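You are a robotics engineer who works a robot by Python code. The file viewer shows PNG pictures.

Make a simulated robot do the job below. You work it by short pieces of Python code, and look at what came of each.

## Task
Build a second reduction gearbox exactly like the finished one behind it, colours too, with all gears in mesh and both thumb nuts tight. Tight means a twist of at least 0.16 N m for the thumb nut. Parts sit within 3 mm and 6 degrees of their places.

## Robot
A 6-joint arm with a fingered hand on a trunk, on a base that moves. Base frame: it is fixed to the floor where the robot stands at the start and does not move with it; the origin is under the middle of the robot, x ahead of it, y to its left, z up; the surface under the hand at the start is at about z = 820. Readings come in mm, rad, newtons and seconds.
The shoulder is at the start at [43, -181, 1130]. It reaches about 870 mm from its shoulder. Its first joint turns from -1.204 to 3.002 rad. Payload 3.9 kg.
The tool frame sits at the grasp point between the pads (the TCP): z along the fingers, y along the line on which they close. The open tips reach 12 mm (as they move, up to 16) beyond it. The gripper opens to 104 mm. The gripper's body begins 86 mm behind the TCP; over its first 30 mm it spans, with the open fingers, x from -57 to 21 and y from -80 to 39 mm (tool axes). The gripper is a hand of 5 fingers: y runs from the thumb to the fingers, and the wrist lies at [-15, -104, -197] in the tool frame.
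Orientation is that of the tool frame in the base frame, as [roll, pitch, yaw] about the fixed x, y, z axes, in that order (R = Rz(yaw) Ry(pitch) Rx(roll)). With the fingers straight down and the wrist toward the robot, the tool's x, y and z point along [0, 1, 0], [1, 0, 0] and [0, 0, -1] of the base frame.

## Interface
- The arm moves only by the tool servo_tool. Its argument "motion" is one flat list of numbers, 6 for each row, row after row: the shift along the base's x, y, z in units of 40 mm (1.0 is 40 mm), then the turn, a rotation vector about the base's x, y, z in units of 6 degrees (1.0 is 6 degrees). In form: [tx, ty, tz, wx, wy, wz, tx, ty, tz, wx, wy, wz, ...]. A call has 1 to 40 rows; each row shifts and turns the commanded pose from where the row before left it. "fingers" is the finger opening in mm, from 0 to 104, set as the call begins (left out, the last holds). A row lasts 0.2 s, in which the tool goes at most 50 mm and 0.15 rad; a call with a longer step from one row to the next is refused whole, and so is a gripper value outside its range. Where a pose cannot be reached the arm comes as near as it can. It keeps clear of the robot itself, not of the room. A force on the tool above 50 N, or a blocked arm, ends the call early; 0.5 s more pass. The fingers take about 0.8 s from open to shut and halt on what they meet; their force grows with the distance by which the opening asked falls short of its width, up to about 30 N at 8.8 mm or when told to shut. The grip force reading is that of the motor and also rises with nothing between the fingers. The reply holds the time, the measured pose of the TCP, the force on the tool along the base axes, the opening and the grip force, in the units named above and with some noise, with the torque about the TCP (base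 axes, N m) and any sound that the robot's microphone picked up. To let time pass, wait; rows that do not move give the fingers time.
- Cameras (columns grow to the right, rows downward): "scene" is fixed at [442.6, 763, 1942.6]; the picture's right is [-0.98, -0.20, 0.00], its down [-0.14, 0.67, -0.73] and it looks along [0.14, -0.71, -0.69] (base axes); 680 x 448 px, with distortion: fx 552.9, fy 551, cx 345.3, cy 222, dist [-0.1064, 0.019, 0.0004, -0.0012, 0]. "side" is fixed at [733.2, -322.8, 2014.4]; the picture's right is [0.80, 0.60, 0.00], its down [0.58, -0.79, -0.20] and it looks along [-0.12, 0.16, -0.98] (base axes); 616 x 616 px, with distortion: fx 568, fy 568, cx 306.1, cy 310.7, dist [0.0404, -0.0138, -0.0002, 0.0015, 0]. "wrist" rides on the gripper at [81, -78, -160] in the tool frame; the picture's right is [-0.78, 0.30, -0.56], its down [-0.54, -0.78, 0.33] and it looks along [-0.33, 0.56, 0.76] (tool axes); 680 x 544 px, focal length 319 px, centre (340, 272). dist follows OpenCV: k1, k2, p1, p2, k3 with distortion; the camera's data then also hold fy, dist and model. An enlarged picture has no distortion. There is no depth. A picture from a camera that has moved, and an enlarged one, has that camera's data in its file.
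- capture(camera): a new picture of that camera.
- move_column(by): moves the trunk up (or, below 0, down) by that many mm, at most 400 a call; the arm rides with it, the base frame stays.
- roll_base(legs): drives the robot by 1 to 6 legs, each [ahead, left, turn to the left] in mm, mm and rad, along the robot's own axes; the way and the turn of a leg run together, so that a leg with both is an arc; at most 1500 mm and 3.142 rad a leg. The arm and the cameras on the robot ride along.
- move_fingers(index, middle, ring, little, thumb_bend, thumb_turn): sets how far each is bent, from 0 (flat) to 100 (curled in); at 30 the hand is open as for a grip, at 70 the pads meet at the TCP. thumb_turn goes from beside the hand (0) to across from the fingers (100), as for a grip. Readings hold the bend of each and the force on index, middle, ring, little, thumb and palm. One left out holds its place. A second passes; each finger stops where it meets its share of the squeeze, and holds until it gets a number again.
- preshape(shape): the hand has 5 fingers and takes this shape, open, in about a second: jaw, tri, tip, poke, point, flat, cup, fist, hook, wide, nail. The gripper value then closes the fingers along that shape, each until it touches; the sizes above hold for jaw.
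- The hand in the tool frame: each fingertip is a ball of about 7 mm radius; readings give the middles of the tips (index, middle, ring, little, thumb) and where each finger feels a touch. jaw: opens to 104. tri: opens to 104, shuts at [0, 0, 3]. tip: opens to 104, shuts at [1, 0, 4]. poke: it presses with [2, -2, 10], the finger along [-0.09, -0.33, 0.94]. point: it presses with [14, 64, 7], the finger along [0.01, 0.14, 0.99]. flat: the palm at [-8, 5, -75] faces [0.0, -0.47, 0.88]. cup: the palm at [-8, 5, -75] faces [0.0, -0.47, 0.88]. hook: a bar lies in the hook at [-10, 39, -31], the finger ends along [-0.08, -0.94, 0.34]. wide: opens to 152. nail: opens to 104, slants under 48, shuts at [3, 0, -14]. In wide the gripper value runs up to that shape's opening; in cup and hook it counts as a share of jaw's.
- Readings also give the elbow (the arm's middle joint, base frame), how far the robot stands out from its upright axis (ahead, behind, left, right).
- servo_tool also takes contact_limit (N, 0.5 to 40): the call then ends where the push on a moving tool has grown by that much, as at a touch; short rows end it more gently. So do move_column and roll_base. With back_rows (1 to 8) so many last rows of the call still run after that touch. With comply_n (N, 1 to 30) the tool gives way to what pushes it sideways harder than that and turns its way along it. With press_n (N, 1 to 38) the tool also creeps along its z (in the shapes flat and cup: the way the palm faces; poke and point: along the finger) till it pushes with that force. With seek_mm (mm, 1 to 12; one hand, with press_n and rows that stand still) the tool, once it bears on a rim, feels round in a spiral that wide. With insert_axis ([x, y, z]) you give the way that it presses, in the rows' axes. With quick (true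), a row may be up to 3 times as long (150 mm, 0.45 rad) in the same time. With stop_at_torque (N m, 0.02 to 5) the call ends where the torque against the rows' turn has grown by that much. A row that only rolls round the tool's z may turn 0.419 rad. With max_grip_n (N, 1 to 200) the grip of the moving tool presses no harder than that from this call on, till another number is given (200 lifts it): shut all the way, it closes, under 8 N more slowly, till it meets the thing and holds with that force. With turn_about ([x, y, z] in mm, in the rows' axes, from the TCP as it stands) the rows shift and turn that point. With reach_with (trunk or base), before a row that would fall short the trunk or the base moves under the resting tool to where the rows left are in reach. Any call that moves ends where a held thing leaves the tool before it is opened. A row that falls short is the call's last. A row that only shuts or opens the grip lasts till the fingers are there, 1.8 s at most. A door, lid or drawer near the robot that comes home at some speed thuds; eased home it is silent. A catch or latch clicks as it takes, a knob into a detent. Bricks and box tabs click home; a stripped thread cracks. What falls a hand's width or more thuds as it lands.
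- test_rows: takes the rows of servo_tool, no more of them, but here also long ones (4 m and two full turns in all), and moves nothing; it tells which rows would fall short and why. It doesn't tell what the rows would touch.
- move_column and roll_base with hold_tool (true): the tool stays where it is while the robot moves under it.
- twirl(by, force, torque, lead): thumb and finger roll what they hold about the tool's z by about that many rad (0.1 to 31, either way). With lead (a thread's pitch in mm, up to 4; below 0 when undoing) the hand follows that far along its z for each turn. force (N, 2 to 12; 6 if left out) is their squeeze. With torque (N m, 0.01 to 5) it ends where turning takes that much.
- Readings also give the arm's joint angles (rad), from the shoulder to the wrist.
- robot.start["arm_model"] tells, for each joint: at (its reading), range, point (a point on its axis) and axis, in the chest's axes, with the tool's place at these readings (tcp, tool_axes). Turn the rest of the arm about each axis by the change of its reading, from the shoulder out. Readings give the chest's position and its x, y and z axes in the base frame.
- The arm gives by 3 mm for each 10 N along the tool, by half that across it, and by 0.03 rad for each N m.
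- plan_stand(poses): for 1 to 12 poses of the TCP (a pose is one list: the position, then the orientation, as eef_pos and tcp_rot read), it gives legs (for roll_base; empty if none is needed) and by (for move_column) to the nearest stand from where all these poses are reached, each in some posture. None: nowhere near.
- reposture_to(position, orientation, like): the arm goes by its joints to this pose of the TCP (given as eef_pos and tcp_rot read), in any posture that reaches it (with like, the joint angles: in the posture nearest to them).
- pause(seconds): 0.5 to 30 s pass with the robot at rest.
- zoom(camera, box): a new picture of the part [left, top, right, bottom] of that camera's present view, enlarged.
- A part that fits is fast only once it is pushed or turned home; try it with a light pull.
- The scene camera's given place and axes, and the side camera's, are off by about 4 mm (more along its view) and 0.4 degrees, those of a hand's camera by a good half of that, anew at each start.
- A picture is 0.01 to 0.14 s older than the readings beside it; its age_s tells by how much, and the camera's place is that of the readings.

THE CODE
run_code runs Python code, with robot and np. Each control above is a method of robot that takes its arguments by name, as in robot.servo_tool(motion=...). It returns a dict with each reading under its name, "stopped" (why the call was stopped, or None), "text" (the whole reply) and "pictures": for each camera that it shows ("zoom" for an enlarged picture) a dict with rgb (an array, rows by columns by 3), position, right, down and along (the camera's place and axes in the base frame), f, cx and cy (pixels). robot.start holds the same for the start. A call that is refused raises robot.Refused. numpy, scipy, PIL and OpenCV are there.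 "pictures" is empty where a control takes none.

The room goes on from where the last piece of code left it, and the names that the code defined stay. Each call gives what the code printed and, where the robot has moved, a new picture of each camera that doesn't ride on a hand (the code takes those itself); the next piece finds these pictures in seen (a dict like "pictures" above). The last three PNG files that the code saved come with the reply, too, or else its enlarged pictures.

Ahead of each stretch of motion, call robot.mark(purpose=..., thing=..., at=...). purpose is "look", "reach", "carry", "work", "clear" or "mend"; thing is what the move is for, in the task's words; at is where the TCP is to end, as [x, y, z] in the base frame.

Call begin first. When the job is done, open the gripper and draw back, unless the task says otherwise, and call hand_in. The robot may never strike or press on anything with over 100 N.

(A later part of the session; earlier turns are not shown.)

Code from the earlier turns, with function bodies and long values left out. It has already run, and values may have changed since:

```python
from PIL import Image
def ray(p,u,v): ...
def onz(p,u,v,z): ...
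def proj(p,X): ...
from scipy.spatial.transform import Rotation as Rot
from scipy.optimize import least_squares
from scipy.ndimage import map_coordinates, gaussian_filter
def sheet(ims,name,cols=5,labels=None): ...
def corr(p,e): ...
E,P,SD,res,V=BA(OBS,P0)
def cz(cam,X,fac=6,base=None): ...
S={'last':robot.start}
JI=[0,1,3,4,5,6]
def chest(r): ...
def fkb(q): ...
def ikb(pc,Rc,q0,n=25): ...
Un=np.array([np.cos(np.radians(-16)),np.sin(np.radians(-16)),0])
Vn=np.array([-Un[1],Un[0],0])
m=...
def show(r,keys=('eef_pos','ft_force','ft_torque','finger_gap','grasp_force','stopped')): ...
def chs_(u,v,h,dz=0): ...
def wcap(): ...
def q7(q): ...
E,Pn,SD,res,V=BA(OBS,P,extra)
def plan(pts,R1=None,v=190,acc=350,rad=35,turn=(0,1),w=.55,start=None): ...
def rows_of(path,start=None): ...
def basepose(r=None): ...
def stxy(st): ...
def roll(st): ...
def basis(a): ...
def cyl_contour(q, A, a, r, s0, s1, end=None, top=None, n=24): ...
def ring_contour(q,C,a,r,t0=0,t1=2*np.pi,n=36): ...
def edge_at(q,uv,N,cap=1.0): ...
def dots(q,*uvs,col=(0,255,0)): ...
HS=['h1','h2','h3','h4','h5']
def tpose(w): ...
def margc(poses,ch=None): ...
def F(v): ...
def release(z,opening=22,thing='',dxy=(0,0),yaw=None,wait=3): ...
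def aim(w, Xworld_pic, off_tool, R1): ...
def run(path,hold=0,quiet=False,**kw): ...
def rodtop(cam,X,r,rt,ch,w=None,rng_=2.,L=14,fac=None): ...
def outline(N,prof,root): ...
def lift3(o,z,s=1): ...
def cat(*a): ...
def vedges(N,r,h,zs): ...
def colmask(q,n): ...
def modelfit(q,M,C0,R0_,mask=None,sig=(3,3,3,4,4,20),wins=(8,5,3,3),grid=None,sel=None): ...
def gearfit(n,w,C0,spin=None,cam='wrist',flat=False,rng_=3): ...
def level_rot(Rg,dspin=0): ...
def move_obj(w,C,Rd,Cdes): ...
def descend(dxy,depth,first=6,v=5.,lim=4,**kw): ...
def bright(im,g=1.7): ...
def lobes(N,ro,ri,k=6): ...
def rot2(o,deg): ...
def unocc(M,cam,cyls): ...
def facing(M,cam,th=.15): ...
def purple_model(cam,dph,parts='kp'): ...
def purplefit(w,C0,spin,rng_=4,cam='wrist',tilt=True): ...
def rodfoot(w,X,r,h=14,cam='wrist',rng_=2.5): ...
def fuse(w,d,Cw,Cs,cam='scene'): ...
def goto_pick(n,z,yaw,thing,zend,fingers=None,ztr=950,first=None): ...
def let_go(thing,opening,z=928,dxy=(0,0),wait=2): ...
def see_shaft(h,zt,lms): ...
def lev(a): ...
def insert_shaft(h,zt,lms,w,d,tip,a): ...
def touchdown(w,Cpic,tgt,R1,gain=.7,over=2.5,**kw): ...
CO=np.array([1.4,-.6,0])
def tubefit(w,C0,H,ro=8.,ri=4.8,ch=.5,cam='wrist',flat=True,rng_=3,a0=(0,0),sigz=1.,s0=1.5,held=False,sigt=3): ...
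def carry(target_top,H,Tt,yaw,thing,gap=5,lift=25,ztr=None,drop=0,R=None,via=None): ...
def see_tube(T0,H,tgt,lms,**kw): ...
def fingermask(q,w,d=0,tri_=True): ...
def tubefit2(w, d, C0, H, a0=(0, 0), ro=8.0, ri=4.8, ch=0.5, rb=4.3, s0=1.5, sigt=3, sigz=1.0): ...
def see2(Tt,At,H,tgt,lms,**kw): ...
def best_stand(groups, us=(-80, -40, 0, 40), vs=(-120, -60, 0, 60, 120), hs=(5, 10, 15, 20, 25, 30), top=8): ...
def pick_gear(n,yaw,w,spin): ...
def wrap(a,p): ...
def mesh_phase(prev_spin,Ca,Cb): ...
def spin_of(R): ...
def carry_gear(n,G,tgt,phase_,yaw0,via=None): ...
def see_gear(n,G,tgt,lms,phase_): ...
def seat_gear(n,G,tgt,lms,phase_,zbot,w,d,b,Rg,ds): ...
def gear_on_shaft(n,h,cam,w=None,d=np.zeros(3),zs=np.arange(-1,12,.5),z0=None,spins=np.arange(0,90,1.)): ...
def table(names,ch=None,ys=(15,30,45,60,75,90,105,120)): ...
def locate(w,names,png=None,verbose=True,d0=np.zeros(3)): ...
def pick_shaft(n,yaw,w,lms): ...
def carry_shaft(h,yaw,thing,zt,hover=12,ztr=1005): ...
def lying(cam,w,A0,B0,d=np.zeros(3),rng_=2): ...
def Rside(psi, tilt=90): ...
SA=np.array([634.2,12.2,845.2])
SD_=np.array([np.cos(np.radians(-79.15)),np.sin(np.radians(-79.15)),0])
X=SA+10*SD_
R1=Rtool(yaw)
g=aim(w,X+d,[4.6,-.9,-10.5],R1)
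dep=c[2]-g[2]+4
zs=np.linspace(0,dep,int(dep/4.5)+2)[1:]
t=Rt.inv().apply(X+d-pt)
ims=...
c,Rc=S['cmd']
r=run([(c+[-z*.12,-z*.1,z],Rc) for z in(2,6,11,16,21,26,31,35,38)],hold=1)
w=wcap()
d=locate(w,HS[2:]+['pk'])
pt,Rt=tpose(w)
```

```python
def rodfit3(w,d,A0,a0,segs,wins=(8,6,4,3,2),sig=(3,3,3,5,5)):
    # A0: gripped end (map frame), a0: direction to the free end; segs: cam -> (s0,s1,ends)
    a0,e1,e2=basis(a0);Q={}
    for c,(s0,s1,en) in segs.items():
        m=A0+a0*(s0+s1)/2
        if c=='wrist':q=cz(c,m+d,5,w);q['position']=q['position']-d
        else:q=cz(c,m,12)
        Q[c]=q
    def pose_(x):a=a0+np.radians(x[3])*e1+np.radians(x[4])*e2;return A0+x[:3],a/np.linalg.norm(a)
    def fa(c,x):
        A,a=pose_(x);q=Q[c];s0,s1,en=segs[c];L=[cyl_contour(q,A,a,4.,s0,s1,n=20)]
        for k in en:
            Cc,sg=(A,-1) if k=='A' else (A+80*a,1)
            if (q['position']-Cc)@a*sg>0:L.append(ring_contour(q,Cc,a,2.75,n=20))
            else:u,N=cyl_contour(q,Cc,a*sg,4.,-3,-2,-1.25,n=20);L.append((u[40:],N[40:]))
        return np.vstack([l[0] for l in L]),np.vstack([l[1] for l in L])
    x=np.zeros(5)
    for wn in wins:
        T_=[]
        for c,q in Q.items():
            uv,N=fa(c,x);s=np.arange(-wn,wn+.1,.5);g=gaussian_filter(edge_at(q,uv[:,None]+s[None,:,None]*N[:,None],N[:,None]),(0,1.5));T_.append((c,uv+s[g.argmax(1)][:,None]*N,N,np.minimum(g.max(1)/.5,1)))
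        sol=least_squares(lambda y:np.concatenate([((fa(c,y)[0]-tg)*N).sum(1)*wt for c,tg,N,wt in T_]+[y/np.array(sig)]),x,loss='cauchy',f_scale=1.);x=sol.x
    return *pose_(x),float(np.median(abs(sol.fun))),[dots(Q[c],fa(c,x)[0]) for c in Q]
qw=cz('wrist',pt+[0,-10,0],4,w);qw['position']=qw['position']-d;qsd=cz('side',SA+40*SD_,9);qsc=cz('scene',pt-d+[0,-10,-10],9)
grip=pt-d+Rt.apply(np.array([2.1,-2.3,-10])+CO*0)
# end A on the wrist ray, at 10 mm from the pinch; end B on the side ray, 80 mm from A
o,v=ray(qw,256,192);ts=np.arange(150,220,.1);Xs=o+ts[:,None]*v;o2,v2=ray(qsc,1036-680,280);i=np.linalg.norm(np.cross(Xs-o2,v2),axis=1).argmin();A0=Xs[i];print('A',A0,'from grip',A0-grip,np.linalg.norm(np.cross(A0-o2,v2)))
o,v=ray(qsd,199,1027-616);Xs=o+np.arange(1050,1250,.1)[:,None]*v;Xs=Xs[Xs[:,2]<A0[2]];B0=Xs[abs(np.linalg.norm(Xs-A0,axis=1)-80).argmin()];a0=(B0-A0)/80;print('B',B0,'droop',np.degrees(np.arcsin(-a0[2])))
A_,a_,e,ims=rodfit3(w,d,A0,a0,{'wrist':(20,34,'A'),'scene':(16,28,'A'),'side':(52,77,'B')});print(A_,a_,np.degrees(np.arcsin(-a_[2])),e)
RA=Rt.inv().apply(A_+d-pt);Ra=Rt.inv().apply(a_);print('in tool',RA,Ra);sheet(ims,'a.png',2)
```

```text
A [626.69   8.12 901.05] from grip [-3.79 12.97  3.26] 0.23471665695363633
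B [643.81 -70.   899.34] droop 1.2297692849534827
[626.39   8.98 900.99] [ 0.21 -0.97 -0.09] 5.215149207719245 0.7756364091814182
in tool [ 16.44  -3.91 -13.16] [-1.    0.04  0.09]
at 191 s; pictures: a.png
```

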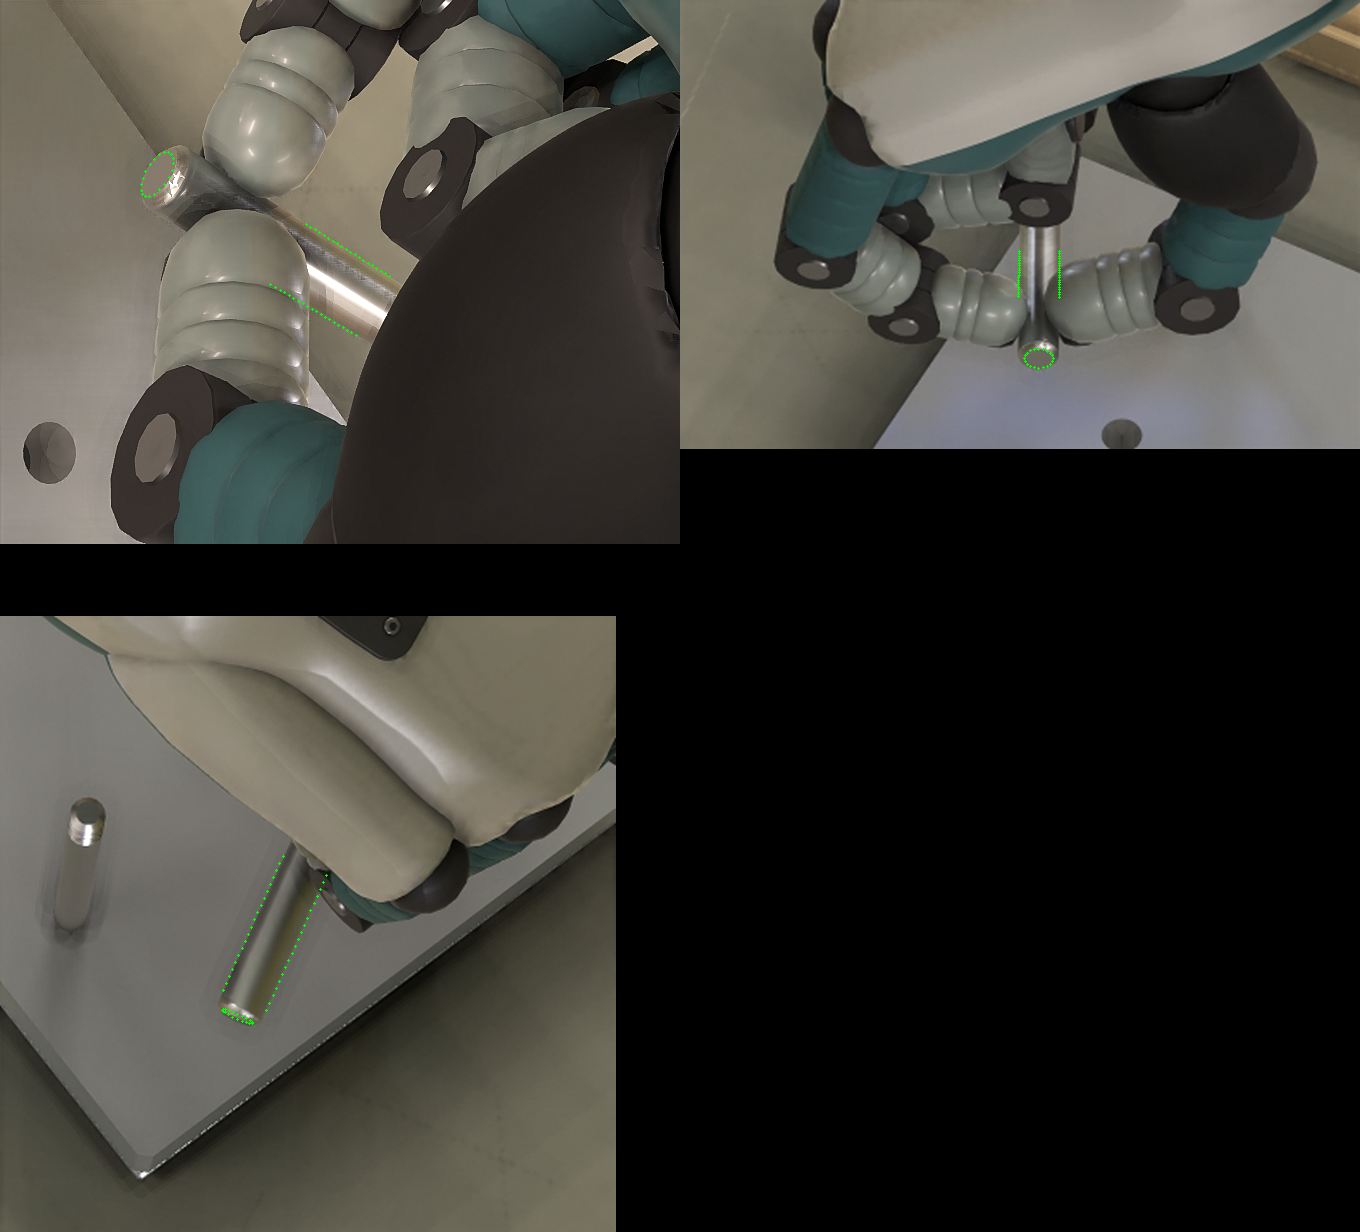

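```python
def upright(Ra,psi):
    R=Rside(psi);return lev(-R.apply(Ra))*R
RB=RA+80*Ra;ch=chest(S['last']);qn=np.array(S['last']['joint angles'])[JI];QS=np.array([.29,-.25,1.22,1.29,.89,.08])
def ik1(X,R,q0,ch=None):
    ch=ch or chest(S['last']);q,e,pts,sm=ikb(((np.array(X)-ch[0])@ch[1])[None],(ch[1].T@R.as_matrix())[None],np.array(q0),40);return q[0],e[0],sm[0],pts[0]@ch[1].T+ch[0]
for psi in(5,12,20,28):
    R=upright(Ra,psi)
    for zt in(960,845,828):
        X=np.r_[P['h4'][:2],zt]-R.apply(RB);q,e,sm,pts=ik1(X,R,QS);print(psi,zt,X.round(),q,round(e,3),round(sm,2),'elbow',pts[2].round(),'wrist',pts[4].round())
R=upright(Ra,18);X1=np.r_[P['h4'][:2],950]-R.apply(RB);q1=ik1(X1,R,QS)[0]
for z0 in(900,960,1000):
    q0=ik1(np.r_[S['cmd'][0][:2],z0],S['cmd'][1],qn)[0];qs=q0+(q1-q0)*np.linspace(0,1,9)[:,None];a,b,J,pts=fkb(qs);a=a@ch[1].T+ch[0];b=ch[1]@b
    print(z0,'tcp',a.round().tolist(),'\n  tip z',(a+b@RB)[:,2].round(),'little z',(a+b@[-58,0,-60])[:,2].round())
```

```text
5 960 [ 639.   17. 1022.] [ 0.36 -0.32  1.56  1.57  1.06 -0.47] 0.0 0.3 elbow [ 158.  -51. 1011.] wrist [ 433.  104. 1029.]
5 845 [639.  17. 907.] [ 0.42 -0.26  1.12  1.42  1.09 -0.03] 0.0 0.22 elbow [ 182.  -59. 1015.] wrist [433. 104. 914.]
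5 828 [639.  17. 890.] [ 0.45 -0.25  1.01  1.39  1.11  0.05] 0.0 0.2 elbow [ 190.  -58. 1019.] wrist [433. 104. 897.]
12 960 [ 640.   19. 1022.] [ 0.29 -0.27  1.66  1.72  0.94 -0.57] 0.0 0.29 elbow [148. -71. 999.] wrist [ 424.   80. 1029.]
12 845 [640.  19. 907.] [ 0.33 -0.24  1.25  1.47  0.93 -0.1 ] 0.0 0.23 elbow [ 163.  -76. 1001.] wrist [424.  80. 914.]
12 828 [640.  19. 890.] [ 0.35 -0.23  1.17  1.43  0.94 -0.02] 0.0 0.22 elbow [ 170.  -75. 1004.] wrist [424.  80. 897.]
20 960 [ 639.   20. 1022.] [ 0.24 -0.19  1.75  1.92  0.83 -0.68] 0.0 0.28 elbow [ 144. -101.  987.] wrist [ 418.   51. 1029.]
20 845 [639.  20. 907.] [ 0.26 -0.19  1.37  1.58  0.77 -0.19] 0.0 0.22 elbow [150. -99. 989.] wrist [418.  51. 914.]
20 828 [639.  20. 890.] [ 0.27 -0.19  1.29  1.52  0.77 -0.1 ] 0.0 0.21 elbow [155. -97. 991.] wrist [418.  51. 897.]
28 960 [ 639.   22. 1022.] [ 0.2  -0.09  1.8   2.16  0.74 -0.79] 0.0 0.28 elbow [ 147. -137.  979.] wrist [ 416.   22. 1029.]
28 845 [639.  22. 907.] [ 0.2  -0.12  1.45  1.73  0.61 -0.29] 0.0 0.19 elbow [ 144. -126.  980.] wrist [416.  22. 914.]
28 828 [639.  22. 890.] [ 0.22 -0.13  1.38  1.64  0.61 -0.19] 0.0 0.18 elbow [ 147. -123.  982.] wrist [416.  22. 897.]
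900 tcp [[632.0, -4.0, 900.0], [643.0, 69.0, 918.0], [647.0, 124.0, 959.0], [648.0, 152.0, 1011.0], [651.0, 150.0, 1059.0], [656.0, 123.0, 1090.0], [660.0, 83.0, 1092.0], [656.0, 44.0, 1064.0], [640.0, 20.0, 1012.0]] 
  tip z [ 906.  909.  938.  980. 1020. 1041. 1036. 1002.  950.] little z [ 960.  962.  983. 1013. 1038. 1048. 1036. 1004.  960.]
960 tcp [[632.0, -4.0, 960.0], [644.0, 71.0, 971.0], [647.0, 130.0, 1005.0], [646.0, 161.0, 1052.0], [647.0, 160.0, 1095.0], [652.0, 133.0, 1121.0], [658.0, 90.0, 1116.0], [657.0, 48.0, 1077.0], [640.0, 20.0, 1012.0]] 
  tip z [ 966.  964.  986. 1023. 1058. 1074. 1060. 1015.  950.] little z [1020. 1016. 1031. 1055. 1075. 1079. 1058. 1016.  960.]
1000 tcp [[632.0, -4.0, 1000.0], [646.0, 72.0, 1006.0], [648.0, 133.0, 1036.0], [645.0, 166.0, 1078.0], [645.0, 167.0, 1119.0], [650.0, 139.0, 1140.0], [658.0, 95.0, 1131.0], [658.0, 50.0, 1086.0], [640.0, 20.0, 1012.0]] 
  tip z [1006. 1000. 1018. 1052. 1083. 1095. 1075. 1024.  950.] little z [1060. 1052. 1063. 1084. 1100. 1099. 1073. 1023.  960.]
at 191 s; pictures: none, as the robot has not moved
```

```python
c,Rc=S['cmd'];R=upright(Ra,18);X1=np.r_[P['h4'][:2],955]-R.apply(RB)+[-1.5,1,0];q1=ik1(X1,R,QS)[0]
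robot.mark(purpose='mend',thing='third shaft',at=F(X1-[0,0,126]))
r=run(plan([np.r_[c[:2],975]],v=90));print(r.get('touch'))
r=show(robot.reposture_to(position=F(X1),orientation=F(R.as_euler('xyz')),like=q7(q1)));print(r['joint angles'],q1,r['finger forces'],r.get('touch'));S['cmd']=(X1,R)
w=wcap();pt,Rt=tpose(w);print(pt-X1,np.degrees((Rt*R.inv()).as_rotvec()))
m=pt+Rt.apply(RA+40*Ra);sheet([w['rgb'],cz('scene',m,8)['rgb'],cz('side',m,8)['rgb']],'a.png',2)
```

```text
pos [632.3  -5.2 972.5] err [ 0.66 -1.3  -2.5 ] [-0.13  0.09  0.  ] F [-0.1, 0.2, -1.1] T [0.01, -0.02, 0.04] gap 2.0 grip 4.7 stop None
[[1.8, 1.5, -10.1], None, None, None, [3.0, -5.4, -11.7]]
Traceback (most recent call last):
  File "code100", line 5, in <module>
    r=show(robot.reposture_to(position=F(X1),orientation=F(R.as_euler('xyz')),like=q7(q1)));print(r['joint angles'],q1,r['finger forces'],r.get('touch'));S['cmd']=(X1,R)
           ~~~~~~~~~~~~~~~~~~^^^^^^^^^^^^^^^^^^^^^^^^^^^^^^^^^^^^^^^^^^^^^^^^^^^^^^^^^^^^^
Refused: it found no way there; nothing moved
at 192 s; pictures: scene, side
```

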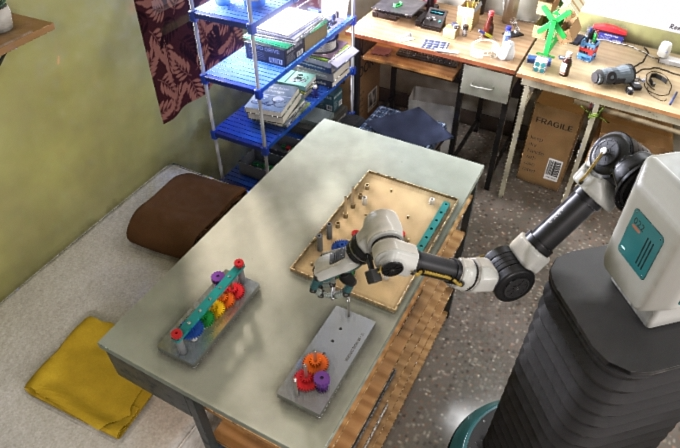

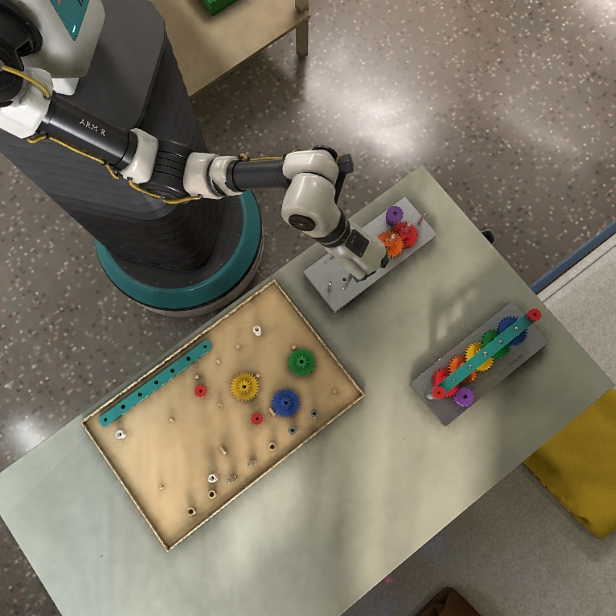

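```python
def trows(path):
    return robot.test_rows(motion=rows_of(path))['text']
print(trows([(X1,R)]))
ch=chest(S['last']);qn=np.array(S['last']['joint angles'])[JI]
def jointpath(qa,qb,n,bulge=(0,0,0),ease=True):
    # wrist joints go straight; the shoulder and elbow keep the TCP near the line
    pa,pb=fkb(np.array([qa,qb]))[0];out=[]
    for k in range(n+1):
        t=k/n;s=(t-np.sin(2*np.pi*t)/(2*np.pi)*.8) if ease else t;q=qa+(qb-qa)*s;ql=q.copy();tgt=pa+(pb-pa)*s+ch[1].T@np.array(bulge)*np.sin(np.pi*s)
        sol=least_squares(lambda y:np.r_[(fkb(np.r_[y,q[3:]][None])[0][0]-tgt)/100,(y-ql[:3])*1.5],q[:3]);out.append(np.r_[sol.x,q[3:]])
    return np.array(out)
qs=jointpath(qn,q1,24,(0,0,30));a,b,J,pts=fkb(qs);a=a@ch[1].T+ch[0];b=ch[1]@b
for k in range(0,25,2):print(qs[k],a[k].round(),(a[k]+b[k]@RB).round(),round(np.linalg.det(J[k]),2))
off0=S['cmd'][0]-a[0];path=[(a[k]+off0*(1-k/24),Rot.from_matrix(b[k])) for k in range(1,25)]
print(max(np.linalg.norm(np.reshape(rows_of(path),(-1,6))[:,3:],axis=1))*6);print(trows(path))
```

```text
would fall short: row 1 (row 1: the arm would meet the robot's body; short by 24.0 mm and 0.942 rad; no clear posture reaches the last pose from here; it does with the base 71.0 mm ahead and 71.0 to the left; it does with the tool turned by [0.035, 0.0, 0.262] rad about the base axes; with reach_with the robot looks for a place from which the rows are in reach)
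fingertips at the last pose, as now bent (base frame): [[626.0, 9.0, 1021.0], [582.0, 4.0, 1012.0], [573.0, 4.0, 996.0], [566.0, 3.0, 985.0], [621.0, 27.0, 1020.0]]
[ 0.59 -0.07  1.51 -0.22 -1.45  0.22] [630.  -2. 974.] [640. -64. 980.] -1.39
[ 0.57 -0.06  1.53 -0.18 -1.41  0.2 ] [634.   1. 975.] [646. -62. 980.] -1.35
[ 0.54 -0.03  1.58 -0.1  -1.32  0.17] [640.   5. 977.] [655. -57. 980.] -1.29
[ 0.47  0.01  1.64  0.04 -1.17  0.11] [648.  12. 984.] [668. -49. 982.] -1.16
[ 0.39  0.07  1.7   0.25 -0.94  0.03] [653.  20. 995.] [680. -37. 990.] -0.99
[ 0.3   0.14  1.72  0.51 -0.64 -0.08] [ 654.   29. 1009.] [686. -25. 998.] -0.78
[ 0.23  0.14  1.71  0.82 -0.3  -0.21] [ 651.   34. 1022.] [683. -15. 999.] -0.48
[ 0.18  0.06  1.68  1.12  0.04 -0.33] [ 646.   33. 1029.] [671. -10. 989.] -0.06
[ 0.17 -0.06  1.68  1.39  0.33 -0.45] [ 643.   27. 1029.] [655.  -3. 974.] 0.36
[ 0.19 -0.15  1.69  1.6   0.56 -0.53] [ 641.   23. 1025.] [642.   6. 964.] 0.65
[ 0.22 -0.2   1.7   1.73  0.72 -0.59] [ 640.   22. 1022.] [634.  14. 959.] 0.81
[ 0.24 -0.21  1.71  1.81  0.8  -0.62] [ 639.   22. 1019.] [629.  18. 957.] 0.88
[ 0.24 -0.22  1.72  1.85  0.85 -0.64] [ 638.   21. 1018.] [626.  21. 956.] 0.91
12.304768539618166
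would fall short: row 15, 16, 19, 20, 21, 22, 23, 24 (row 15: the arm can't take that pose from this posture; short by 3.0 mm and 0.157 rad; no clear posture reaches the last pose from here; it does with the base 71.0 mm ahead and 71.0 to the left; it does with the tool turned by [0.035, 0.0, 0.262] rad about the base axes; with reach_with the robot looks for a place from which the rows are in reach)
fingertips at the last pose, as now bent (base frame): [[626.0, 10.0, 1022.0], [582.0, 5.0, 1013.0], [573.0, 5.0, 997.0], [566.0, 4.0, 986.0], [621.0, 27.0, 1020.0]]
at 192 s; pictures: scene, side
```

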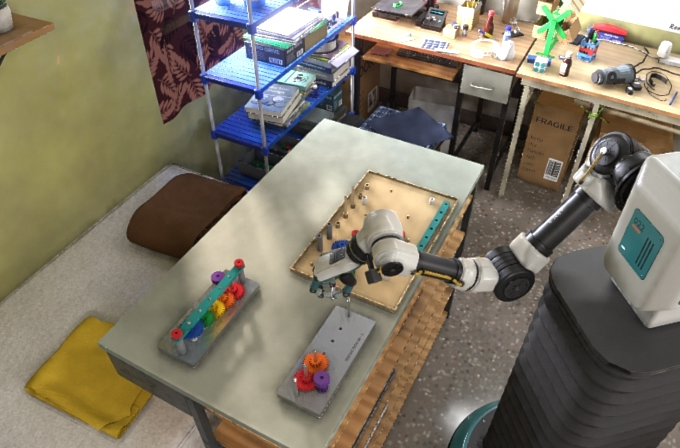

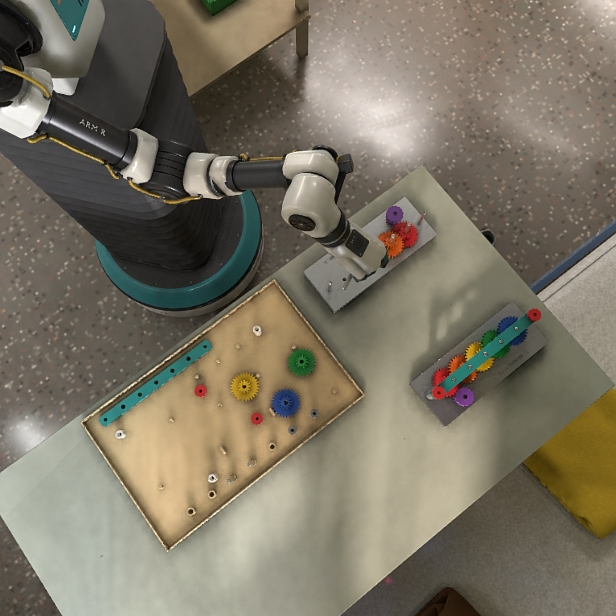

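```python
def side_poses(h,psi,zs=(955,845,828)):
    R=upright(Ra,psi);return [(np.r_[P[h][:2],z]-R.apply(RB),R) for z in zs]
out=[]
for st in [(u,v,h) for u in(-40,0,40) for v in(60,120,180,240) for h in(10,20,30)]:
    ch_=chs_(*st)
    for psi in(5,18,30):
        o=[ik1(X,R,QS,ch_) for X,R in side_poses('h3',psi)];q=np.array([k[0] for k in o])
        if max(k[1] for k in o)<2e-3 and q[:,4].min()>.2:
            el=np.array([(k[3][2]-ch_[0])@ch_[1] for k in o]);out.append((round(min(k[2] for k in o),2),st,psi,q[1].round(2),el[:,1].max().round(),el[:,0].min().round()))
for o in sorted([o for o in out if o[3][1]>-.08],key=lambda o:-o[0])[:14]:print(o)
X,R=side_poses('h4',18)[0];k=ik1(X,R,QS);print('refused one: elbow in chest',(k[3][2]-ch[0])@ch[1])
```

```text
(np.float64(0.33), (0, 180, 30), 5, array([-0.08,  0.17,  1.77,  1.9 ,  1.13, -0.18]), np.float64(-227.0), np.float64(42.0))
(np.float64(0.32), (-40, 180, 30), 5, array([ 0.01,  0.24,  1.66,  1.96,  1.12, -0.16]), np.float64(-249.0), np.float64(71.0))
(np.float64(0.32), (-40, 240, 30), 5, array([-0.12,  0.39,  1.75,  2.09,  1.16, -0.1 ]), np.float64(-296.0), np.float64(32.0))
(np.float64(0.31), (-40, 240, 30), 18, array([-0.23,  0.53,  1.79,  2.17,  0.96, -0.03]), np.float64(-333.0), np.float64(4.0))
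(np.float64(0.31), (0, 120, 30), 5, array([ 0.05,  0.02,  1.65,  1.77,  1.1 , -0.2 ]), np.float64(-184.0), np.float64(85.0))
(np.float64(0.31), (40, 120, 30), 5, array([-0.04, -0.07,  1.74,  1.68,  1.09, -0.21]), np.float64(-156.0), np.float64(56.0))
(np.float64(0.31), (40, 180, 30), 5, array([-0.17,  0.08,  1.86,  1.82,  1.12, -0.19]), np.float64(-200.0), np.float64(14.0))
(np.float64(0.3), (-40, 120, 30), 5, array([ 0.14,  0.1 ,  1.54,  1.83,  1.09, -0.17]), np.float64(-207.0), np.float64(112.0))
(np.float64(0.3), (0, 180, 30), 18, array([-0.19,  0.3 ,  1.84,  2.04,  0.95, -0.17]), np.float64(-267.0), np.float64(10.0))
(np.float64(0.3), (0, 240, 30), 5, array([-0.21,  0.33,  1.86,  2.03,  1.18, -0.11]), np.float64(-277.0), np.float64(3.0))
(np.float64(0.29), (-40, 180, 30), 18, array([-0.1 ,  0.36,  1.73,  2.09,  0.92, -0.15]), np.float64(-287.0), np.float64(39.0))
(np.float64(0.29), (0, 240, 20), 5, array([-0.09,  0.14,  1.78,  1.91,  0.96, -0.22]), np.float64(-218.0), np.float64(41.0))
(np.float64(0.29), (40, 180, 30), 18, array([-0.27,  0.22,  1.93,  1.96,  0.95, -0.18]), np.float64(-242.0), np.float64(-18.0))
(np.float64(0.29), (40, 240, 20), 5, array([-0.19,  0.06,  1.88,  1.84,  0.95, -0.23]), np.float64(-195.0), np.float64(8.0))
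refused one: elbow in chest [ 147.58 -108.31 -304.96]
at 192 s; pictures: none, as the robot has not moved
```

```python
def equiv(st,X,R):
    b0,h0=basepose();b1,h1=stxy(st);Rz=Rot.from_euler('z',h0-h1);return np.r_[b0,0]+Rz.apply(X-np.r_[b1,0]),Rz*R
for st,psi in(((-40,180,20),18),((-40,180,15),18),((-40,120,20),18),((-60,140,15),18),((-40,240,10),18),((-80,120,20),18),((-40,120,20),28),((-40,150,10),28),((0,180,10),18)):
    ch_=chs_(*st);print(st,psi)
    for X,R in side_poses('h3',psi,(955,828)):
        k=ik1(X,R,QS,ch_);t=trows([equiv(st,X,R)]).split('\n')[0];print('  ',k[0],round(k[1],3),round(k[2],2),((k[3][2]-ch_[0])@ch_[1]).round(),'OK' if 'another posture' in t or 'short' not in t else t[90:200])
```

```text
(-40, 180, 20) 18
   [ 0.04  0.3   1.95  2.36  0.92 -0.61] 0.0 0.34 [  82. -275. -313.] OK
   [ 0.04  0.15  1.58  1.93  0.7  -0.2 ] 0.0 0.23 [  83. -227. -324.] OK
(-40, 180, 15) 18
   [ 0.1   0.17  1.9   2.35  0.82 -0.71] 0.0 0.32 [ 100. -235. -320.] OK
   [ 0.1   0.06  1.53  1.87  0.61 -0.24] 0.0 0.2 [ 101. -198. -324.] OK
(-40, 120, 20) 18
   [ 0.14  0.1   1.86  2.22  0.86 -0.68] 0.0 0.32 [ 116. -209. -320.] OK
   [ 0.15  0.01  1.47  1.78  0.69 -0.19] 0.0 0.22 [ 119. -182. -321.] OK
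(-60, 140, 15) 18
   [ 0.2   0.07  1.77  2.27  0.77 -0.73] 0.0 0.3 [ 136. -201. -315.] OK
   [ 0.22 -0.01  1.38  1.76  0.61 -0.19] 0.0 0.19 [ 141. -175. -315.] OK
(-40, 240, 10) 18
   [ 0.07  0.26  1.91  2.47  0.76 -0.73] 0.0 0.33 [  91. -264. -315.] OK
   [ 0.07  0.12  1.56  1.97  0.52 -0.27] 0.0 0.19 [  91. -218. -324.] OK
(-80, 120, 20) 18
   [ 0.24  0.15  1.72  2.26  0.84 -0.65] 0.0 0.31 [ 146. -229. -309.] OK
   [ 0.26  0.06  1.32  1.79  0.67 -0.14] 0.0 0.2 [ 154. -197. -309.] OK
(-40, 120, 20) 28
   [ 0.1   0.24  1.87  2.47  0.75 -0.74] 0.0 0.32 [ 102. -257. -314.] OK
   [ 0.1   0.11  1.51  1.95  0.52 -0.26] 0.0 0.19 [ 103. -214. -322.] OK
(-40, 150, 10) 28
   [ 0.16  0.11  1.79  2.57  0.58 -0.95] 0.0 0.3 [ 121. -214. -318.] OK
   [ 0.16  0.01  1.45  1.94  0.35 -0.36] 0.0 0.13 [ 121. -182. -320.] OK
(0, 180, 10) 18
   [ 0.03 -0.    1.97  2.32  0.72 -0.84] 0.0 0.3 [  80. -177. -328.] OK
   [ 0.03 -0.07  1.6   1.79  0.53 -0.29] 0.0 0.18 [  80. -154. -327.] OK
at 192 s; pictures: scene, side
```

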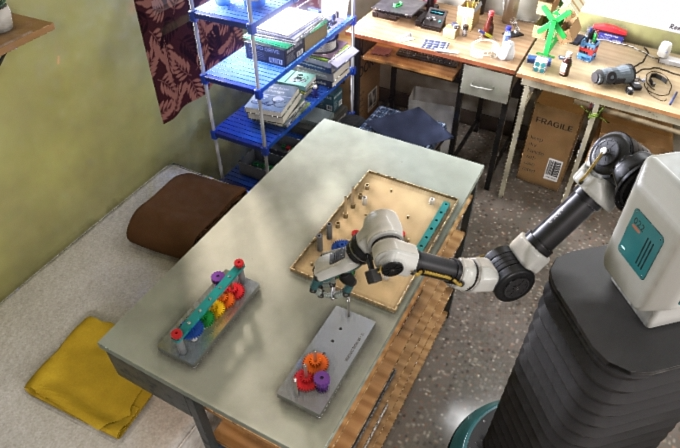

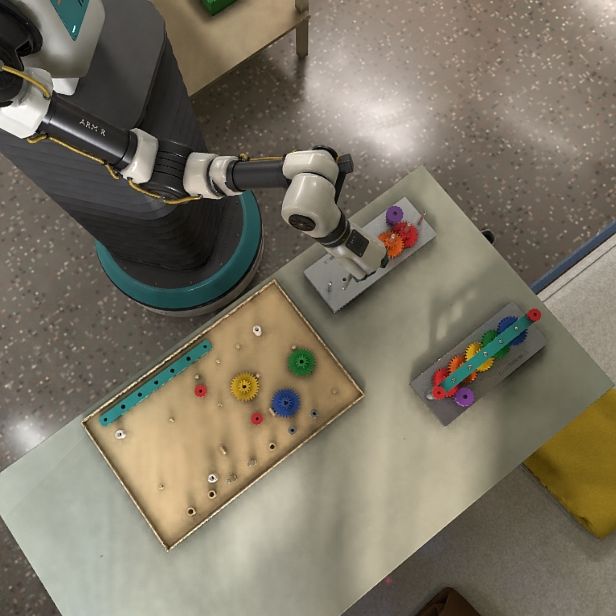

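```python
qb=corr(dict(list(robot.zoom(camera='side',box=[140,0,340,160])['pictures'].values())[0]),E['side']);Image.fromarray(qb['rgb']).save('a.png');print(qb['rgb'].shape)
```

```text
(616, 616, 3)
at 192 s; pictures: a.png
```

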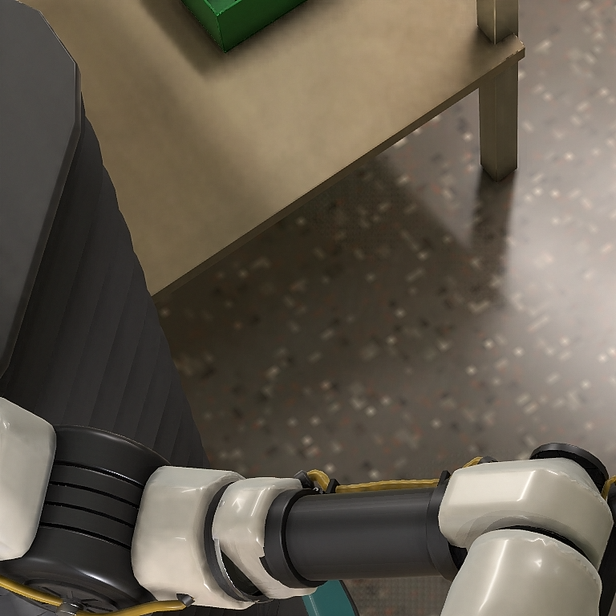

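```python
L0=onz(qb,497,182,0);zs=np.arange(0,600,2.);uv=proj(qb,np.c_[np.tile(L0[:2],(len(zs),1)),zs]);zb=zs[abs(uv[:,1]-42).argmin()];print(L0,zb)
e0,e1_=onz(qb,525,48,zb),onz(qb,152,296,zb);print(e0,e1_,'u',e0@Un,e1_@Un,'v',e0@Vn,e1_@Vn)
n_=np.cross(e1_-e0,[0,0,1.]);n_/=np.linalg.norm(n_)
for st in((-40,15),(-60,140),(-40,140),(-20,160),(0,180)):print(st,abs((st[0]*Un+st[1]*Vn-e0*[1,1,0])@n_).round())
print(S['last']['stands out'])
for st,psi in(((-20,160,15),18),((-20,160,12),12),((-10,170,12),15)):
    ch_=chs_(*st);print(st,psi)
    for X,R in side_poses('h3',psi,(955,828)):
        k=ik1(X,R,QS,ch_);t=trows([equiv(st,X,R)]).split('\n')[0];print('  ',k[0],round(k[1],3),round(k[2],2),((k[3][2]-ch_[0])@ch_[1]).round(),'OK' if 'another posture' in t or 'short' not in t else t[90:200])
```

```text
[-130.36  824.3     0.  ] 252.0
[-99.12 838.52 252.  ] [-244.11  338.7   252.  ] u -326.4035886336568 -328.0101704113799 v 778.7177309697186 258.29156869862385
(-40, 15) 289.0
(-60, 140) 268.0
(-40, 140) 288.0
(-20, 160) 308.0
(0, 180) 328.0
[653.0, 296.0, 284.0, 295.0]
(-20, 160, 15) 18
   [ 0.07  0.08  1.93  2.28  0.8  -0.75] 0.0 0.31 [  93. -203. -325.] OK
   [ 0.07 -0.01  1.56  1.81  0.61 -0.25] 0.0 0.2 [  94. -174. -326.] OK
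(-20, 160, 12) 12
   [ 0.12 -0.08  1.88  2.11  0.79 -0.75] 0.0 0.29 [ 109. -150. -322.] 0.593 rad; the last pose is in reach with the trunk moved by -50.0 mm; with reach_with the robot looks for a p
   [ 0.13 -0.12  1.48  1.66  0.67 -0.2 ] 0.0 0.2 [ 113. -138. -320.] OK
(-10, 170, 12) 15
   [ 0.07 -0.02  1.94  2.21  0.77 -0.78] 0.0 0.29 [  92. -170. -326.] OK
   [ 0.07 -0.08  1.56  1.73  0.61 -0.24] 0.0 0.2 [  93. -150. -325.] OK
at 192 s; pictures: scene, side
```

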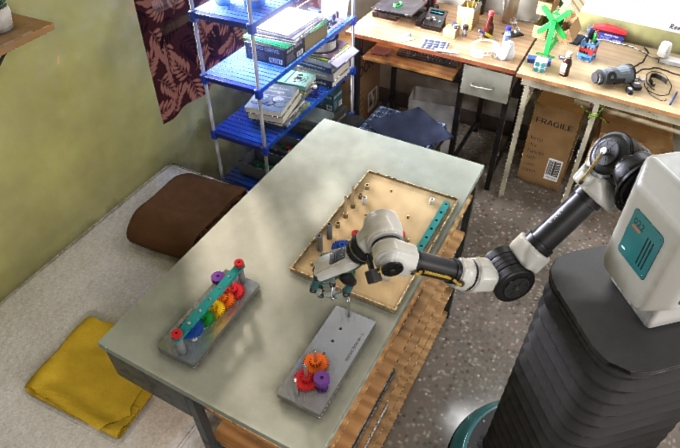

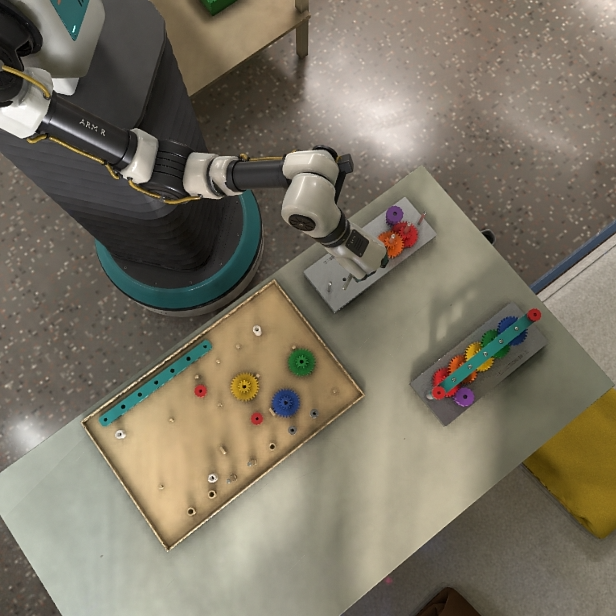

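```python
st=(15,185,18);psi=18;ch_=chs_(*st);ok=True
for X,R in side_poses('h3',psi,(950,890,828)):
    k=ik1(X,R,QS,ch_);t=trows([equiv(st,X,R)]).split('\n')[0];good='another posture' in t or 'short' not in t;ok&=good;print('  ',k[0],round(k[1],3),round(k[2],2),((k[3][2]-ch_[0])@ch_[1]).round(),good)
if ok:
    robot.mark(purpose='mend',thing='third shaft',at=F(side_poses('h3',psi,(828,))[0][0]))
    r=roll(st);print(r.get('touch'),r['stands out'])
    X1,R=side_poses('h3',psi,(950,))[0];q1=ik1(X1,R,QS)[0];qn=np.array(r['joint angles'])[JI];ch=chest(r)
    qs=qn+(q1-qn)*np.linspace(0,1,9)[:,None];a,b,J,pts=fkb(qs);a=a@ch[1].T+ch[0];b=ch[1]@b;print(a.round().tolist(),(a+b@RB)[:,2].round())
```

```text
[-0.08  0.17  2.09  2.28  0.89 -0.67] 0.0 0.32 [  42. -234. -325.] True
   [-0.1   0.11  1.93  2.1   0.76 -0.49] 0.0 0.28 [  35. -214. -328.] True
   [-0.08  0.05  1.73  1.86  0.67 -0.24] 0.0 0.23 [  41. -195. -330.] True
rolled (array([ 67.24, 173.03]), np.float64(0.3169027777556703)) [73.3, 172.1, 0.319] want [ 65.41 173.7 ] 0.314 tcp [713.7, 142.6, 971.0] [-179.91   -0.06   94.77] None 2.0 5.4
[[2.1, 0.9, -10.4], None, None, None, [2.6, -6.0, -12.2]] [654.0, 311.0, 291.0, 293.0]
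[[712.0, 146.0, 972.0], [730.0, 199.0, 977.0], [732.0, 239.0, 1007.0], [725.0, 252.0, 1053.0], [714.0, 233.0, 1097.0], [704.0, 190.0, 1122.0], [695.0, 135.0, 1117.0], [680.0, 87.0, 1078.0], [651.0, 59.0, 1012.0]] [ 979.  970.  990. 1027. 1061. 1077. 1062. 1016.  950.]
at 194 s; pictures: scene, side
```

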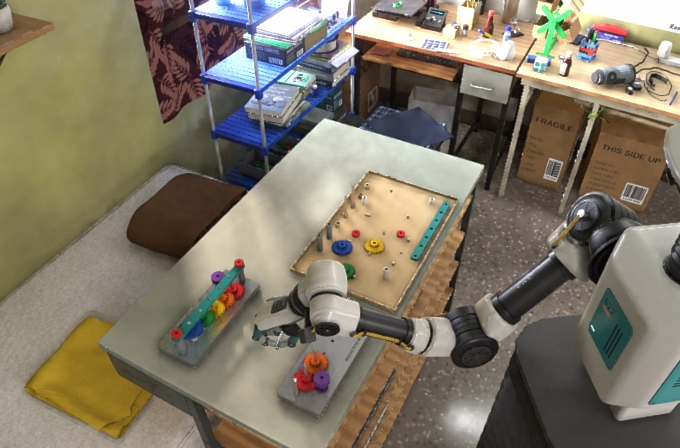

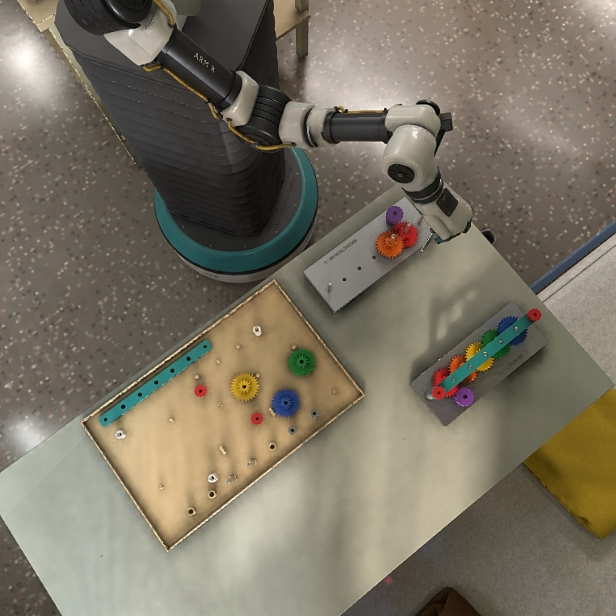

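```python
r=show(robot.reposture_to(position=F(X1),orientation=F(R.as_euler('xyz')),like=q7(q1)));print(r['joint angles'],q1,r['finger forces'],r.get('touch'));S['cmd']=(X1,R)
w=wcap();pt,Rt=tpose(w);print(pt-X1,np.degrees((Rt*R.inv()).as_rotvec()))
m=pt+Rt.apply(RA+40*Ra);sheet([w['rgb'],cz('scene',m,8)['rgb'],cz('side',m,8)['rgb']],'a.png',2)
```

```text
Traceback (most recent call last):
  File "code107", line 2, in <module>
    r=show(robot.reposture_to(position=F(X1),orientation=F(R.as_euler('xyz')),like=q7(q1)));print(r['joint angles'],q1,r['finger forces'],r.get('touch'));S['cmd']=(X1,R)
           ~~~~~~~~~~~~~~~~~~^^^^^^^^^^^^^^^^^^^^^^^^^^^^^^^^^^^^^^^^^^^^^^^^^^^^^^^^^^^^^
Refused: it found no way there; nothing moved
at 194 s; pictures: scene, side
```

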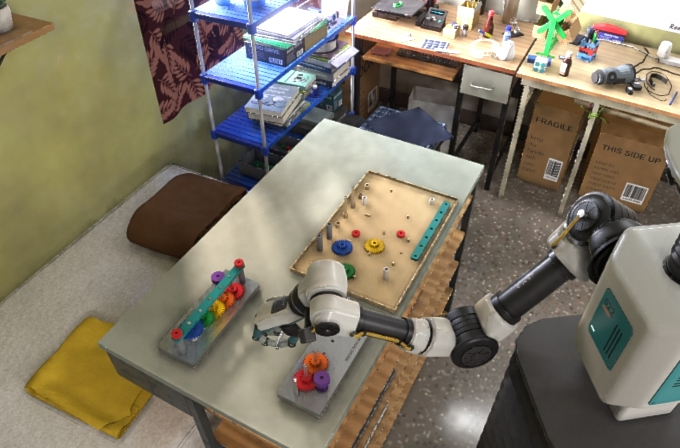

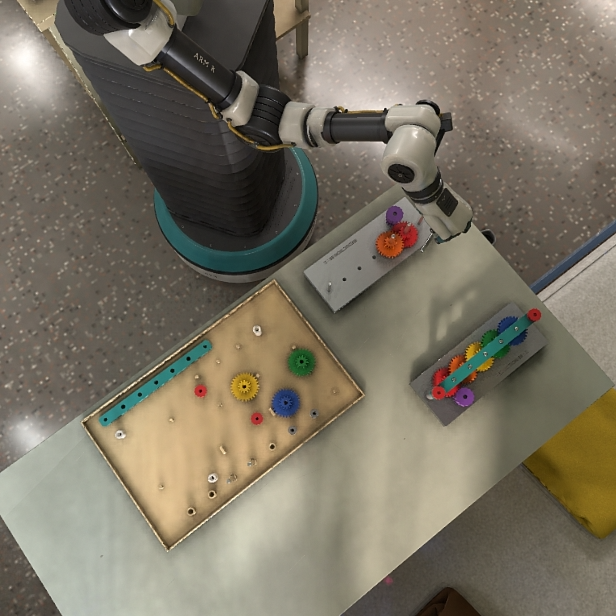

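```python
ch=chest(S['last']);qn=np.array(S['last']['joint angles'])[JI]
print(trows([(X1,R)]).split('\n')[0])
def jp_rows(qa,qb,n,bulge=(0,0,25),end=None):
    qs=jointpath(qa,qb,n,bulge);a,b,J,pts=fkb(qs);a=a@ch[1].T+ch[0];b=Rot.from_matrix(ch[1]@b)
    off0=S['cmd'][0]-a[0];r0=(S['cmd'][1]*b[0].inv()).as_rotvec()
    return qs,[(a[k]+off0*(1-k/n),Rot.from_rotvec(r0*(1-k/n))*b[k]) for k in range(1,n+1)],np.linalg.det(J)
qs,path,det=jp_rows(qn,q1,38)
for k in range(0,38,3):print(k+1,qs[k+1],path[k][0].round(),round(det[k+1],2))
print(max(np.linalg.norm(np.reshape(rows_of(path),(-1,6))[:,3:],axis=1))*6);print(trows(path).split('\n')[0])
```

```text
would fall short: row 1 (row 1: the arm would meet the robot's body; short by 41.0 mm and 0.698 rad; another posture of the arm reaches the last pose; with reach_with the robot looks for a place from which the rows are in reach)
1 [ 0.59 -0.06  1.51 -0.2  -1.44  0.2 ] [715. 143. 971.] -1.38
4 [ 0.56 -0.04  1.55 -0.14 -1.39  0.19] [718. 143. 972.] -1.33
7 [ 0.5  -0.    1.62 -0.04 -1.3   0.15] [722. 142. 974.] -1.23
10 [ 0.41  0.07  1.71  0.13 -1.14  0.09] [724. 141. 979.] -1.08
13 [ 0.3   0.18  1.79  0.38 -0.9   0.  ] [721. 138. 989.] -0.89
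16 [ 0.18  0.29  1.83  0.69 -0.61 -0.11] [ 713.  134. 1001.] -0.67
19 [ 0.08  0.35  1.83  1.04 -0.28 -0.23] [ 701.  127. 1010.] -0.38
22 [-0.02  0.31  1.86  1.39  0.05 -0.35] [ 687.  112. 1017.] 0.0
25 [-0.08  0.23  1.92  1.7   0.34 -0.46] [ 674.   92. 1019.] 0.36
28 [-0.09  0.18  1.99  1.95  0.57 -0.55] [ 664.   75. 1018.] 0.57
31 [-0.09  0.16  2.05  2.12  0.74 -0.61] [ 658.   65. 1015.] 0.65
34 [-0.09  0.17  2.08  2.22  0.83 -0.64] [ 654.   61. 1014.] 0.68
37 [-0.09  0.18  2.1   2.27  0.88 -0.66] [ 651.   59. 1013.] 0.68
8.242087987650049
would fall short: row 23, 24, 25, 26, 27, 28, 29, 30, 31 (row 23: the arm can't take that pose from this posture; short by 5.0 mm and 0.07 rad; another posture of the arm reaches the last pose; with reach_with the robot looks for a place from which the rows are in reach)
at 194 s; pictures: scene, side
```

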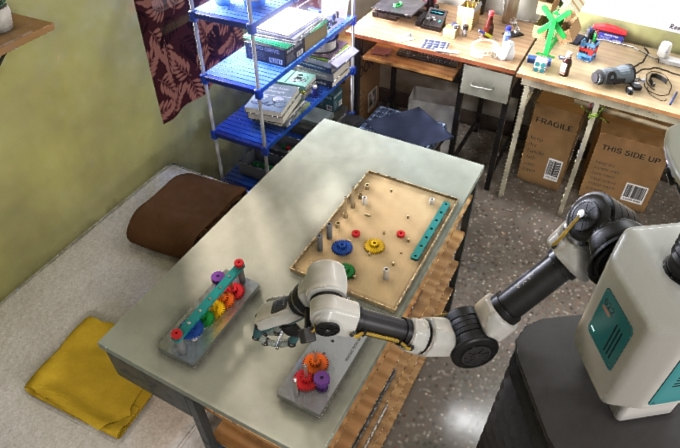

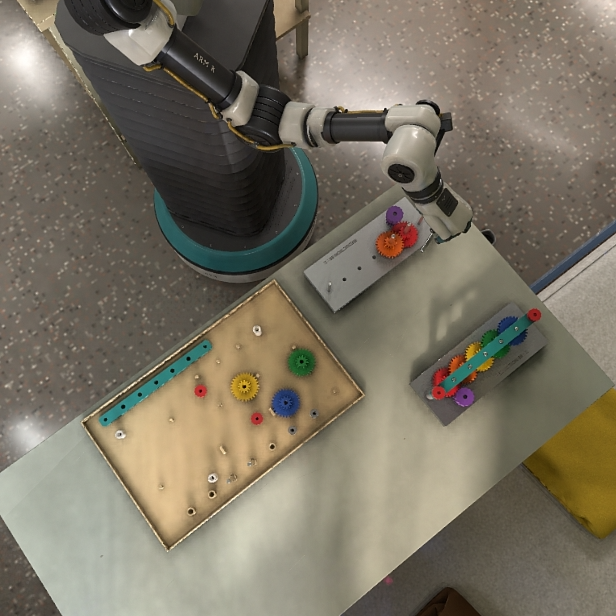

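```python
QF=np.array([0.,.1,1.6,-1.1,-.9,2.5])
for psi in(0,10,18,26,34,42):
    print(psi)
    for X,R in side_poses('h3',psi,(950,880,845,830)):
        k=ik1(X,R,QF);print('  ',k[0],round(k[1],3),round(k[2],2),round(np.linalg.det(fkb(k[0][None])[2][0]),2),((k[3][2]-ch[0])@ch[1]).round())
```

```text
0
   [ 0.05 -0.16  1.58 -1.58 -0.97  2.99] 0.0 0.34 -1.09 [  86. -124. -323.]
   [ 0.04 -0.11  1.37 -1.68 -0.98  3.  ] 0.265 0.33 -1.29 [  82. -140. -326.]
   [ 0.05 -0.09  1.25 -1.74 -0.99  3.  ] 0.402 0.33 -1.37 [  86. -147. -326.]
   [ 0.06 -0.08  1.19 -1.76 -1.    3.  ] 0.461 0.32 -1.4 [  88. -150. -326.]
10
   [-0.02 -0.1   1.67 -1.47 -0.79  2.93] 0.0 0.28 -0.85 [  63. -145. -328.]
   [-0.03 -0.05  1.46 -1.64 -0.79  3.  ] 0.251 0.29 -1.06 [  58. -162. -330.]
   [-0.03 -0.02  1.34 -1.73 -0.8   3.  ] 0.411 0.29 -1.15 [  60. -170. -330.]
   [-0.02 -0.02  1.28 -1.77 -0.8   3.  ] 0.478 0.29 -1.19 [  63. -173. -330.]
18
   [-0.07 -0.04  1.73 -1.35 -0.67  2.87] 0.0 0.23 -0.67 [  47. -166. -330.]
   [-0.08  0.02  1.51 -1.6  -0.64  3.  ] 0.256 0.24 -0.86 [  42. -185. -330.]
   [-0.08  0.05  1.39 -1.72 -0.65  3.  ] 0.444 0.25 -0.96 [  44. -193. -330.]
   [-0.07  0.05  1.33 -1.77 -0.66  3.  ] 0.522 0.25 -1.0 [  46. -196. -330.]
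26
   [-0.1   0.04  1.77 -1.21 -0.55  2.8 ] 0.0 0.18 -0.49 [  35. -190. -330.]
   [-0.12  0.1   1.54 -1.56 -0.51  3.  ] 0.287 0.19 -0.67 [  30. -212. -328.]
   [-0.11  0.13  1.42 -1.74 -0.51  3.  ] 0.517 0.2 -0.77 [  32. -221. -327.]
   [-0.11  0.14  1.37 -1.81 -0.52  3.  ] 0.61 0.21 -0.81 [  34. -224. -327.]
34
   [-0.13  0.12  1.8  -1.04 -0.43  2.71] 0.0 0.13 -0.33 [  25. -217. -328.]
   [-0.15  0.2   1.55 -1.57 -0.37  3.  ] 0.372 0.14 -0.49 [  21. -244. -323.]
   [-0.14  0.24  1.44 -1.8  -0.38  3.  ] 0.663 0.16 -0.59 [  24. -255. -321.]
   [-0.13  0.25  1.39 -1.89 -0.39  3.  ] 0.774 0.17 -0.64 [  27. -259. -320.]
42
   [-0.15  0.2   1.82 -0.83 -0.33  2.58] 0.0 0.09 -0.19 [  20. -243. -323.]
   [-0.17  0.33  1.54 -1.67 -0.24  3.  ] 0.588 0.1 -0.34 [  17. -285. -311.]
   [-0.16  0.38  1.45 -1.97 -0.26  3.  ] 0.945 0.13 -0.45 [  21. -299. -306.]
   [-0.15  0.39  1.41 -2.07 -0.27  3.  ] 1.065 0.14 -0.48 [  24. -302. -305.]
at 194 s; pictures: none, as the robot has not moved
```

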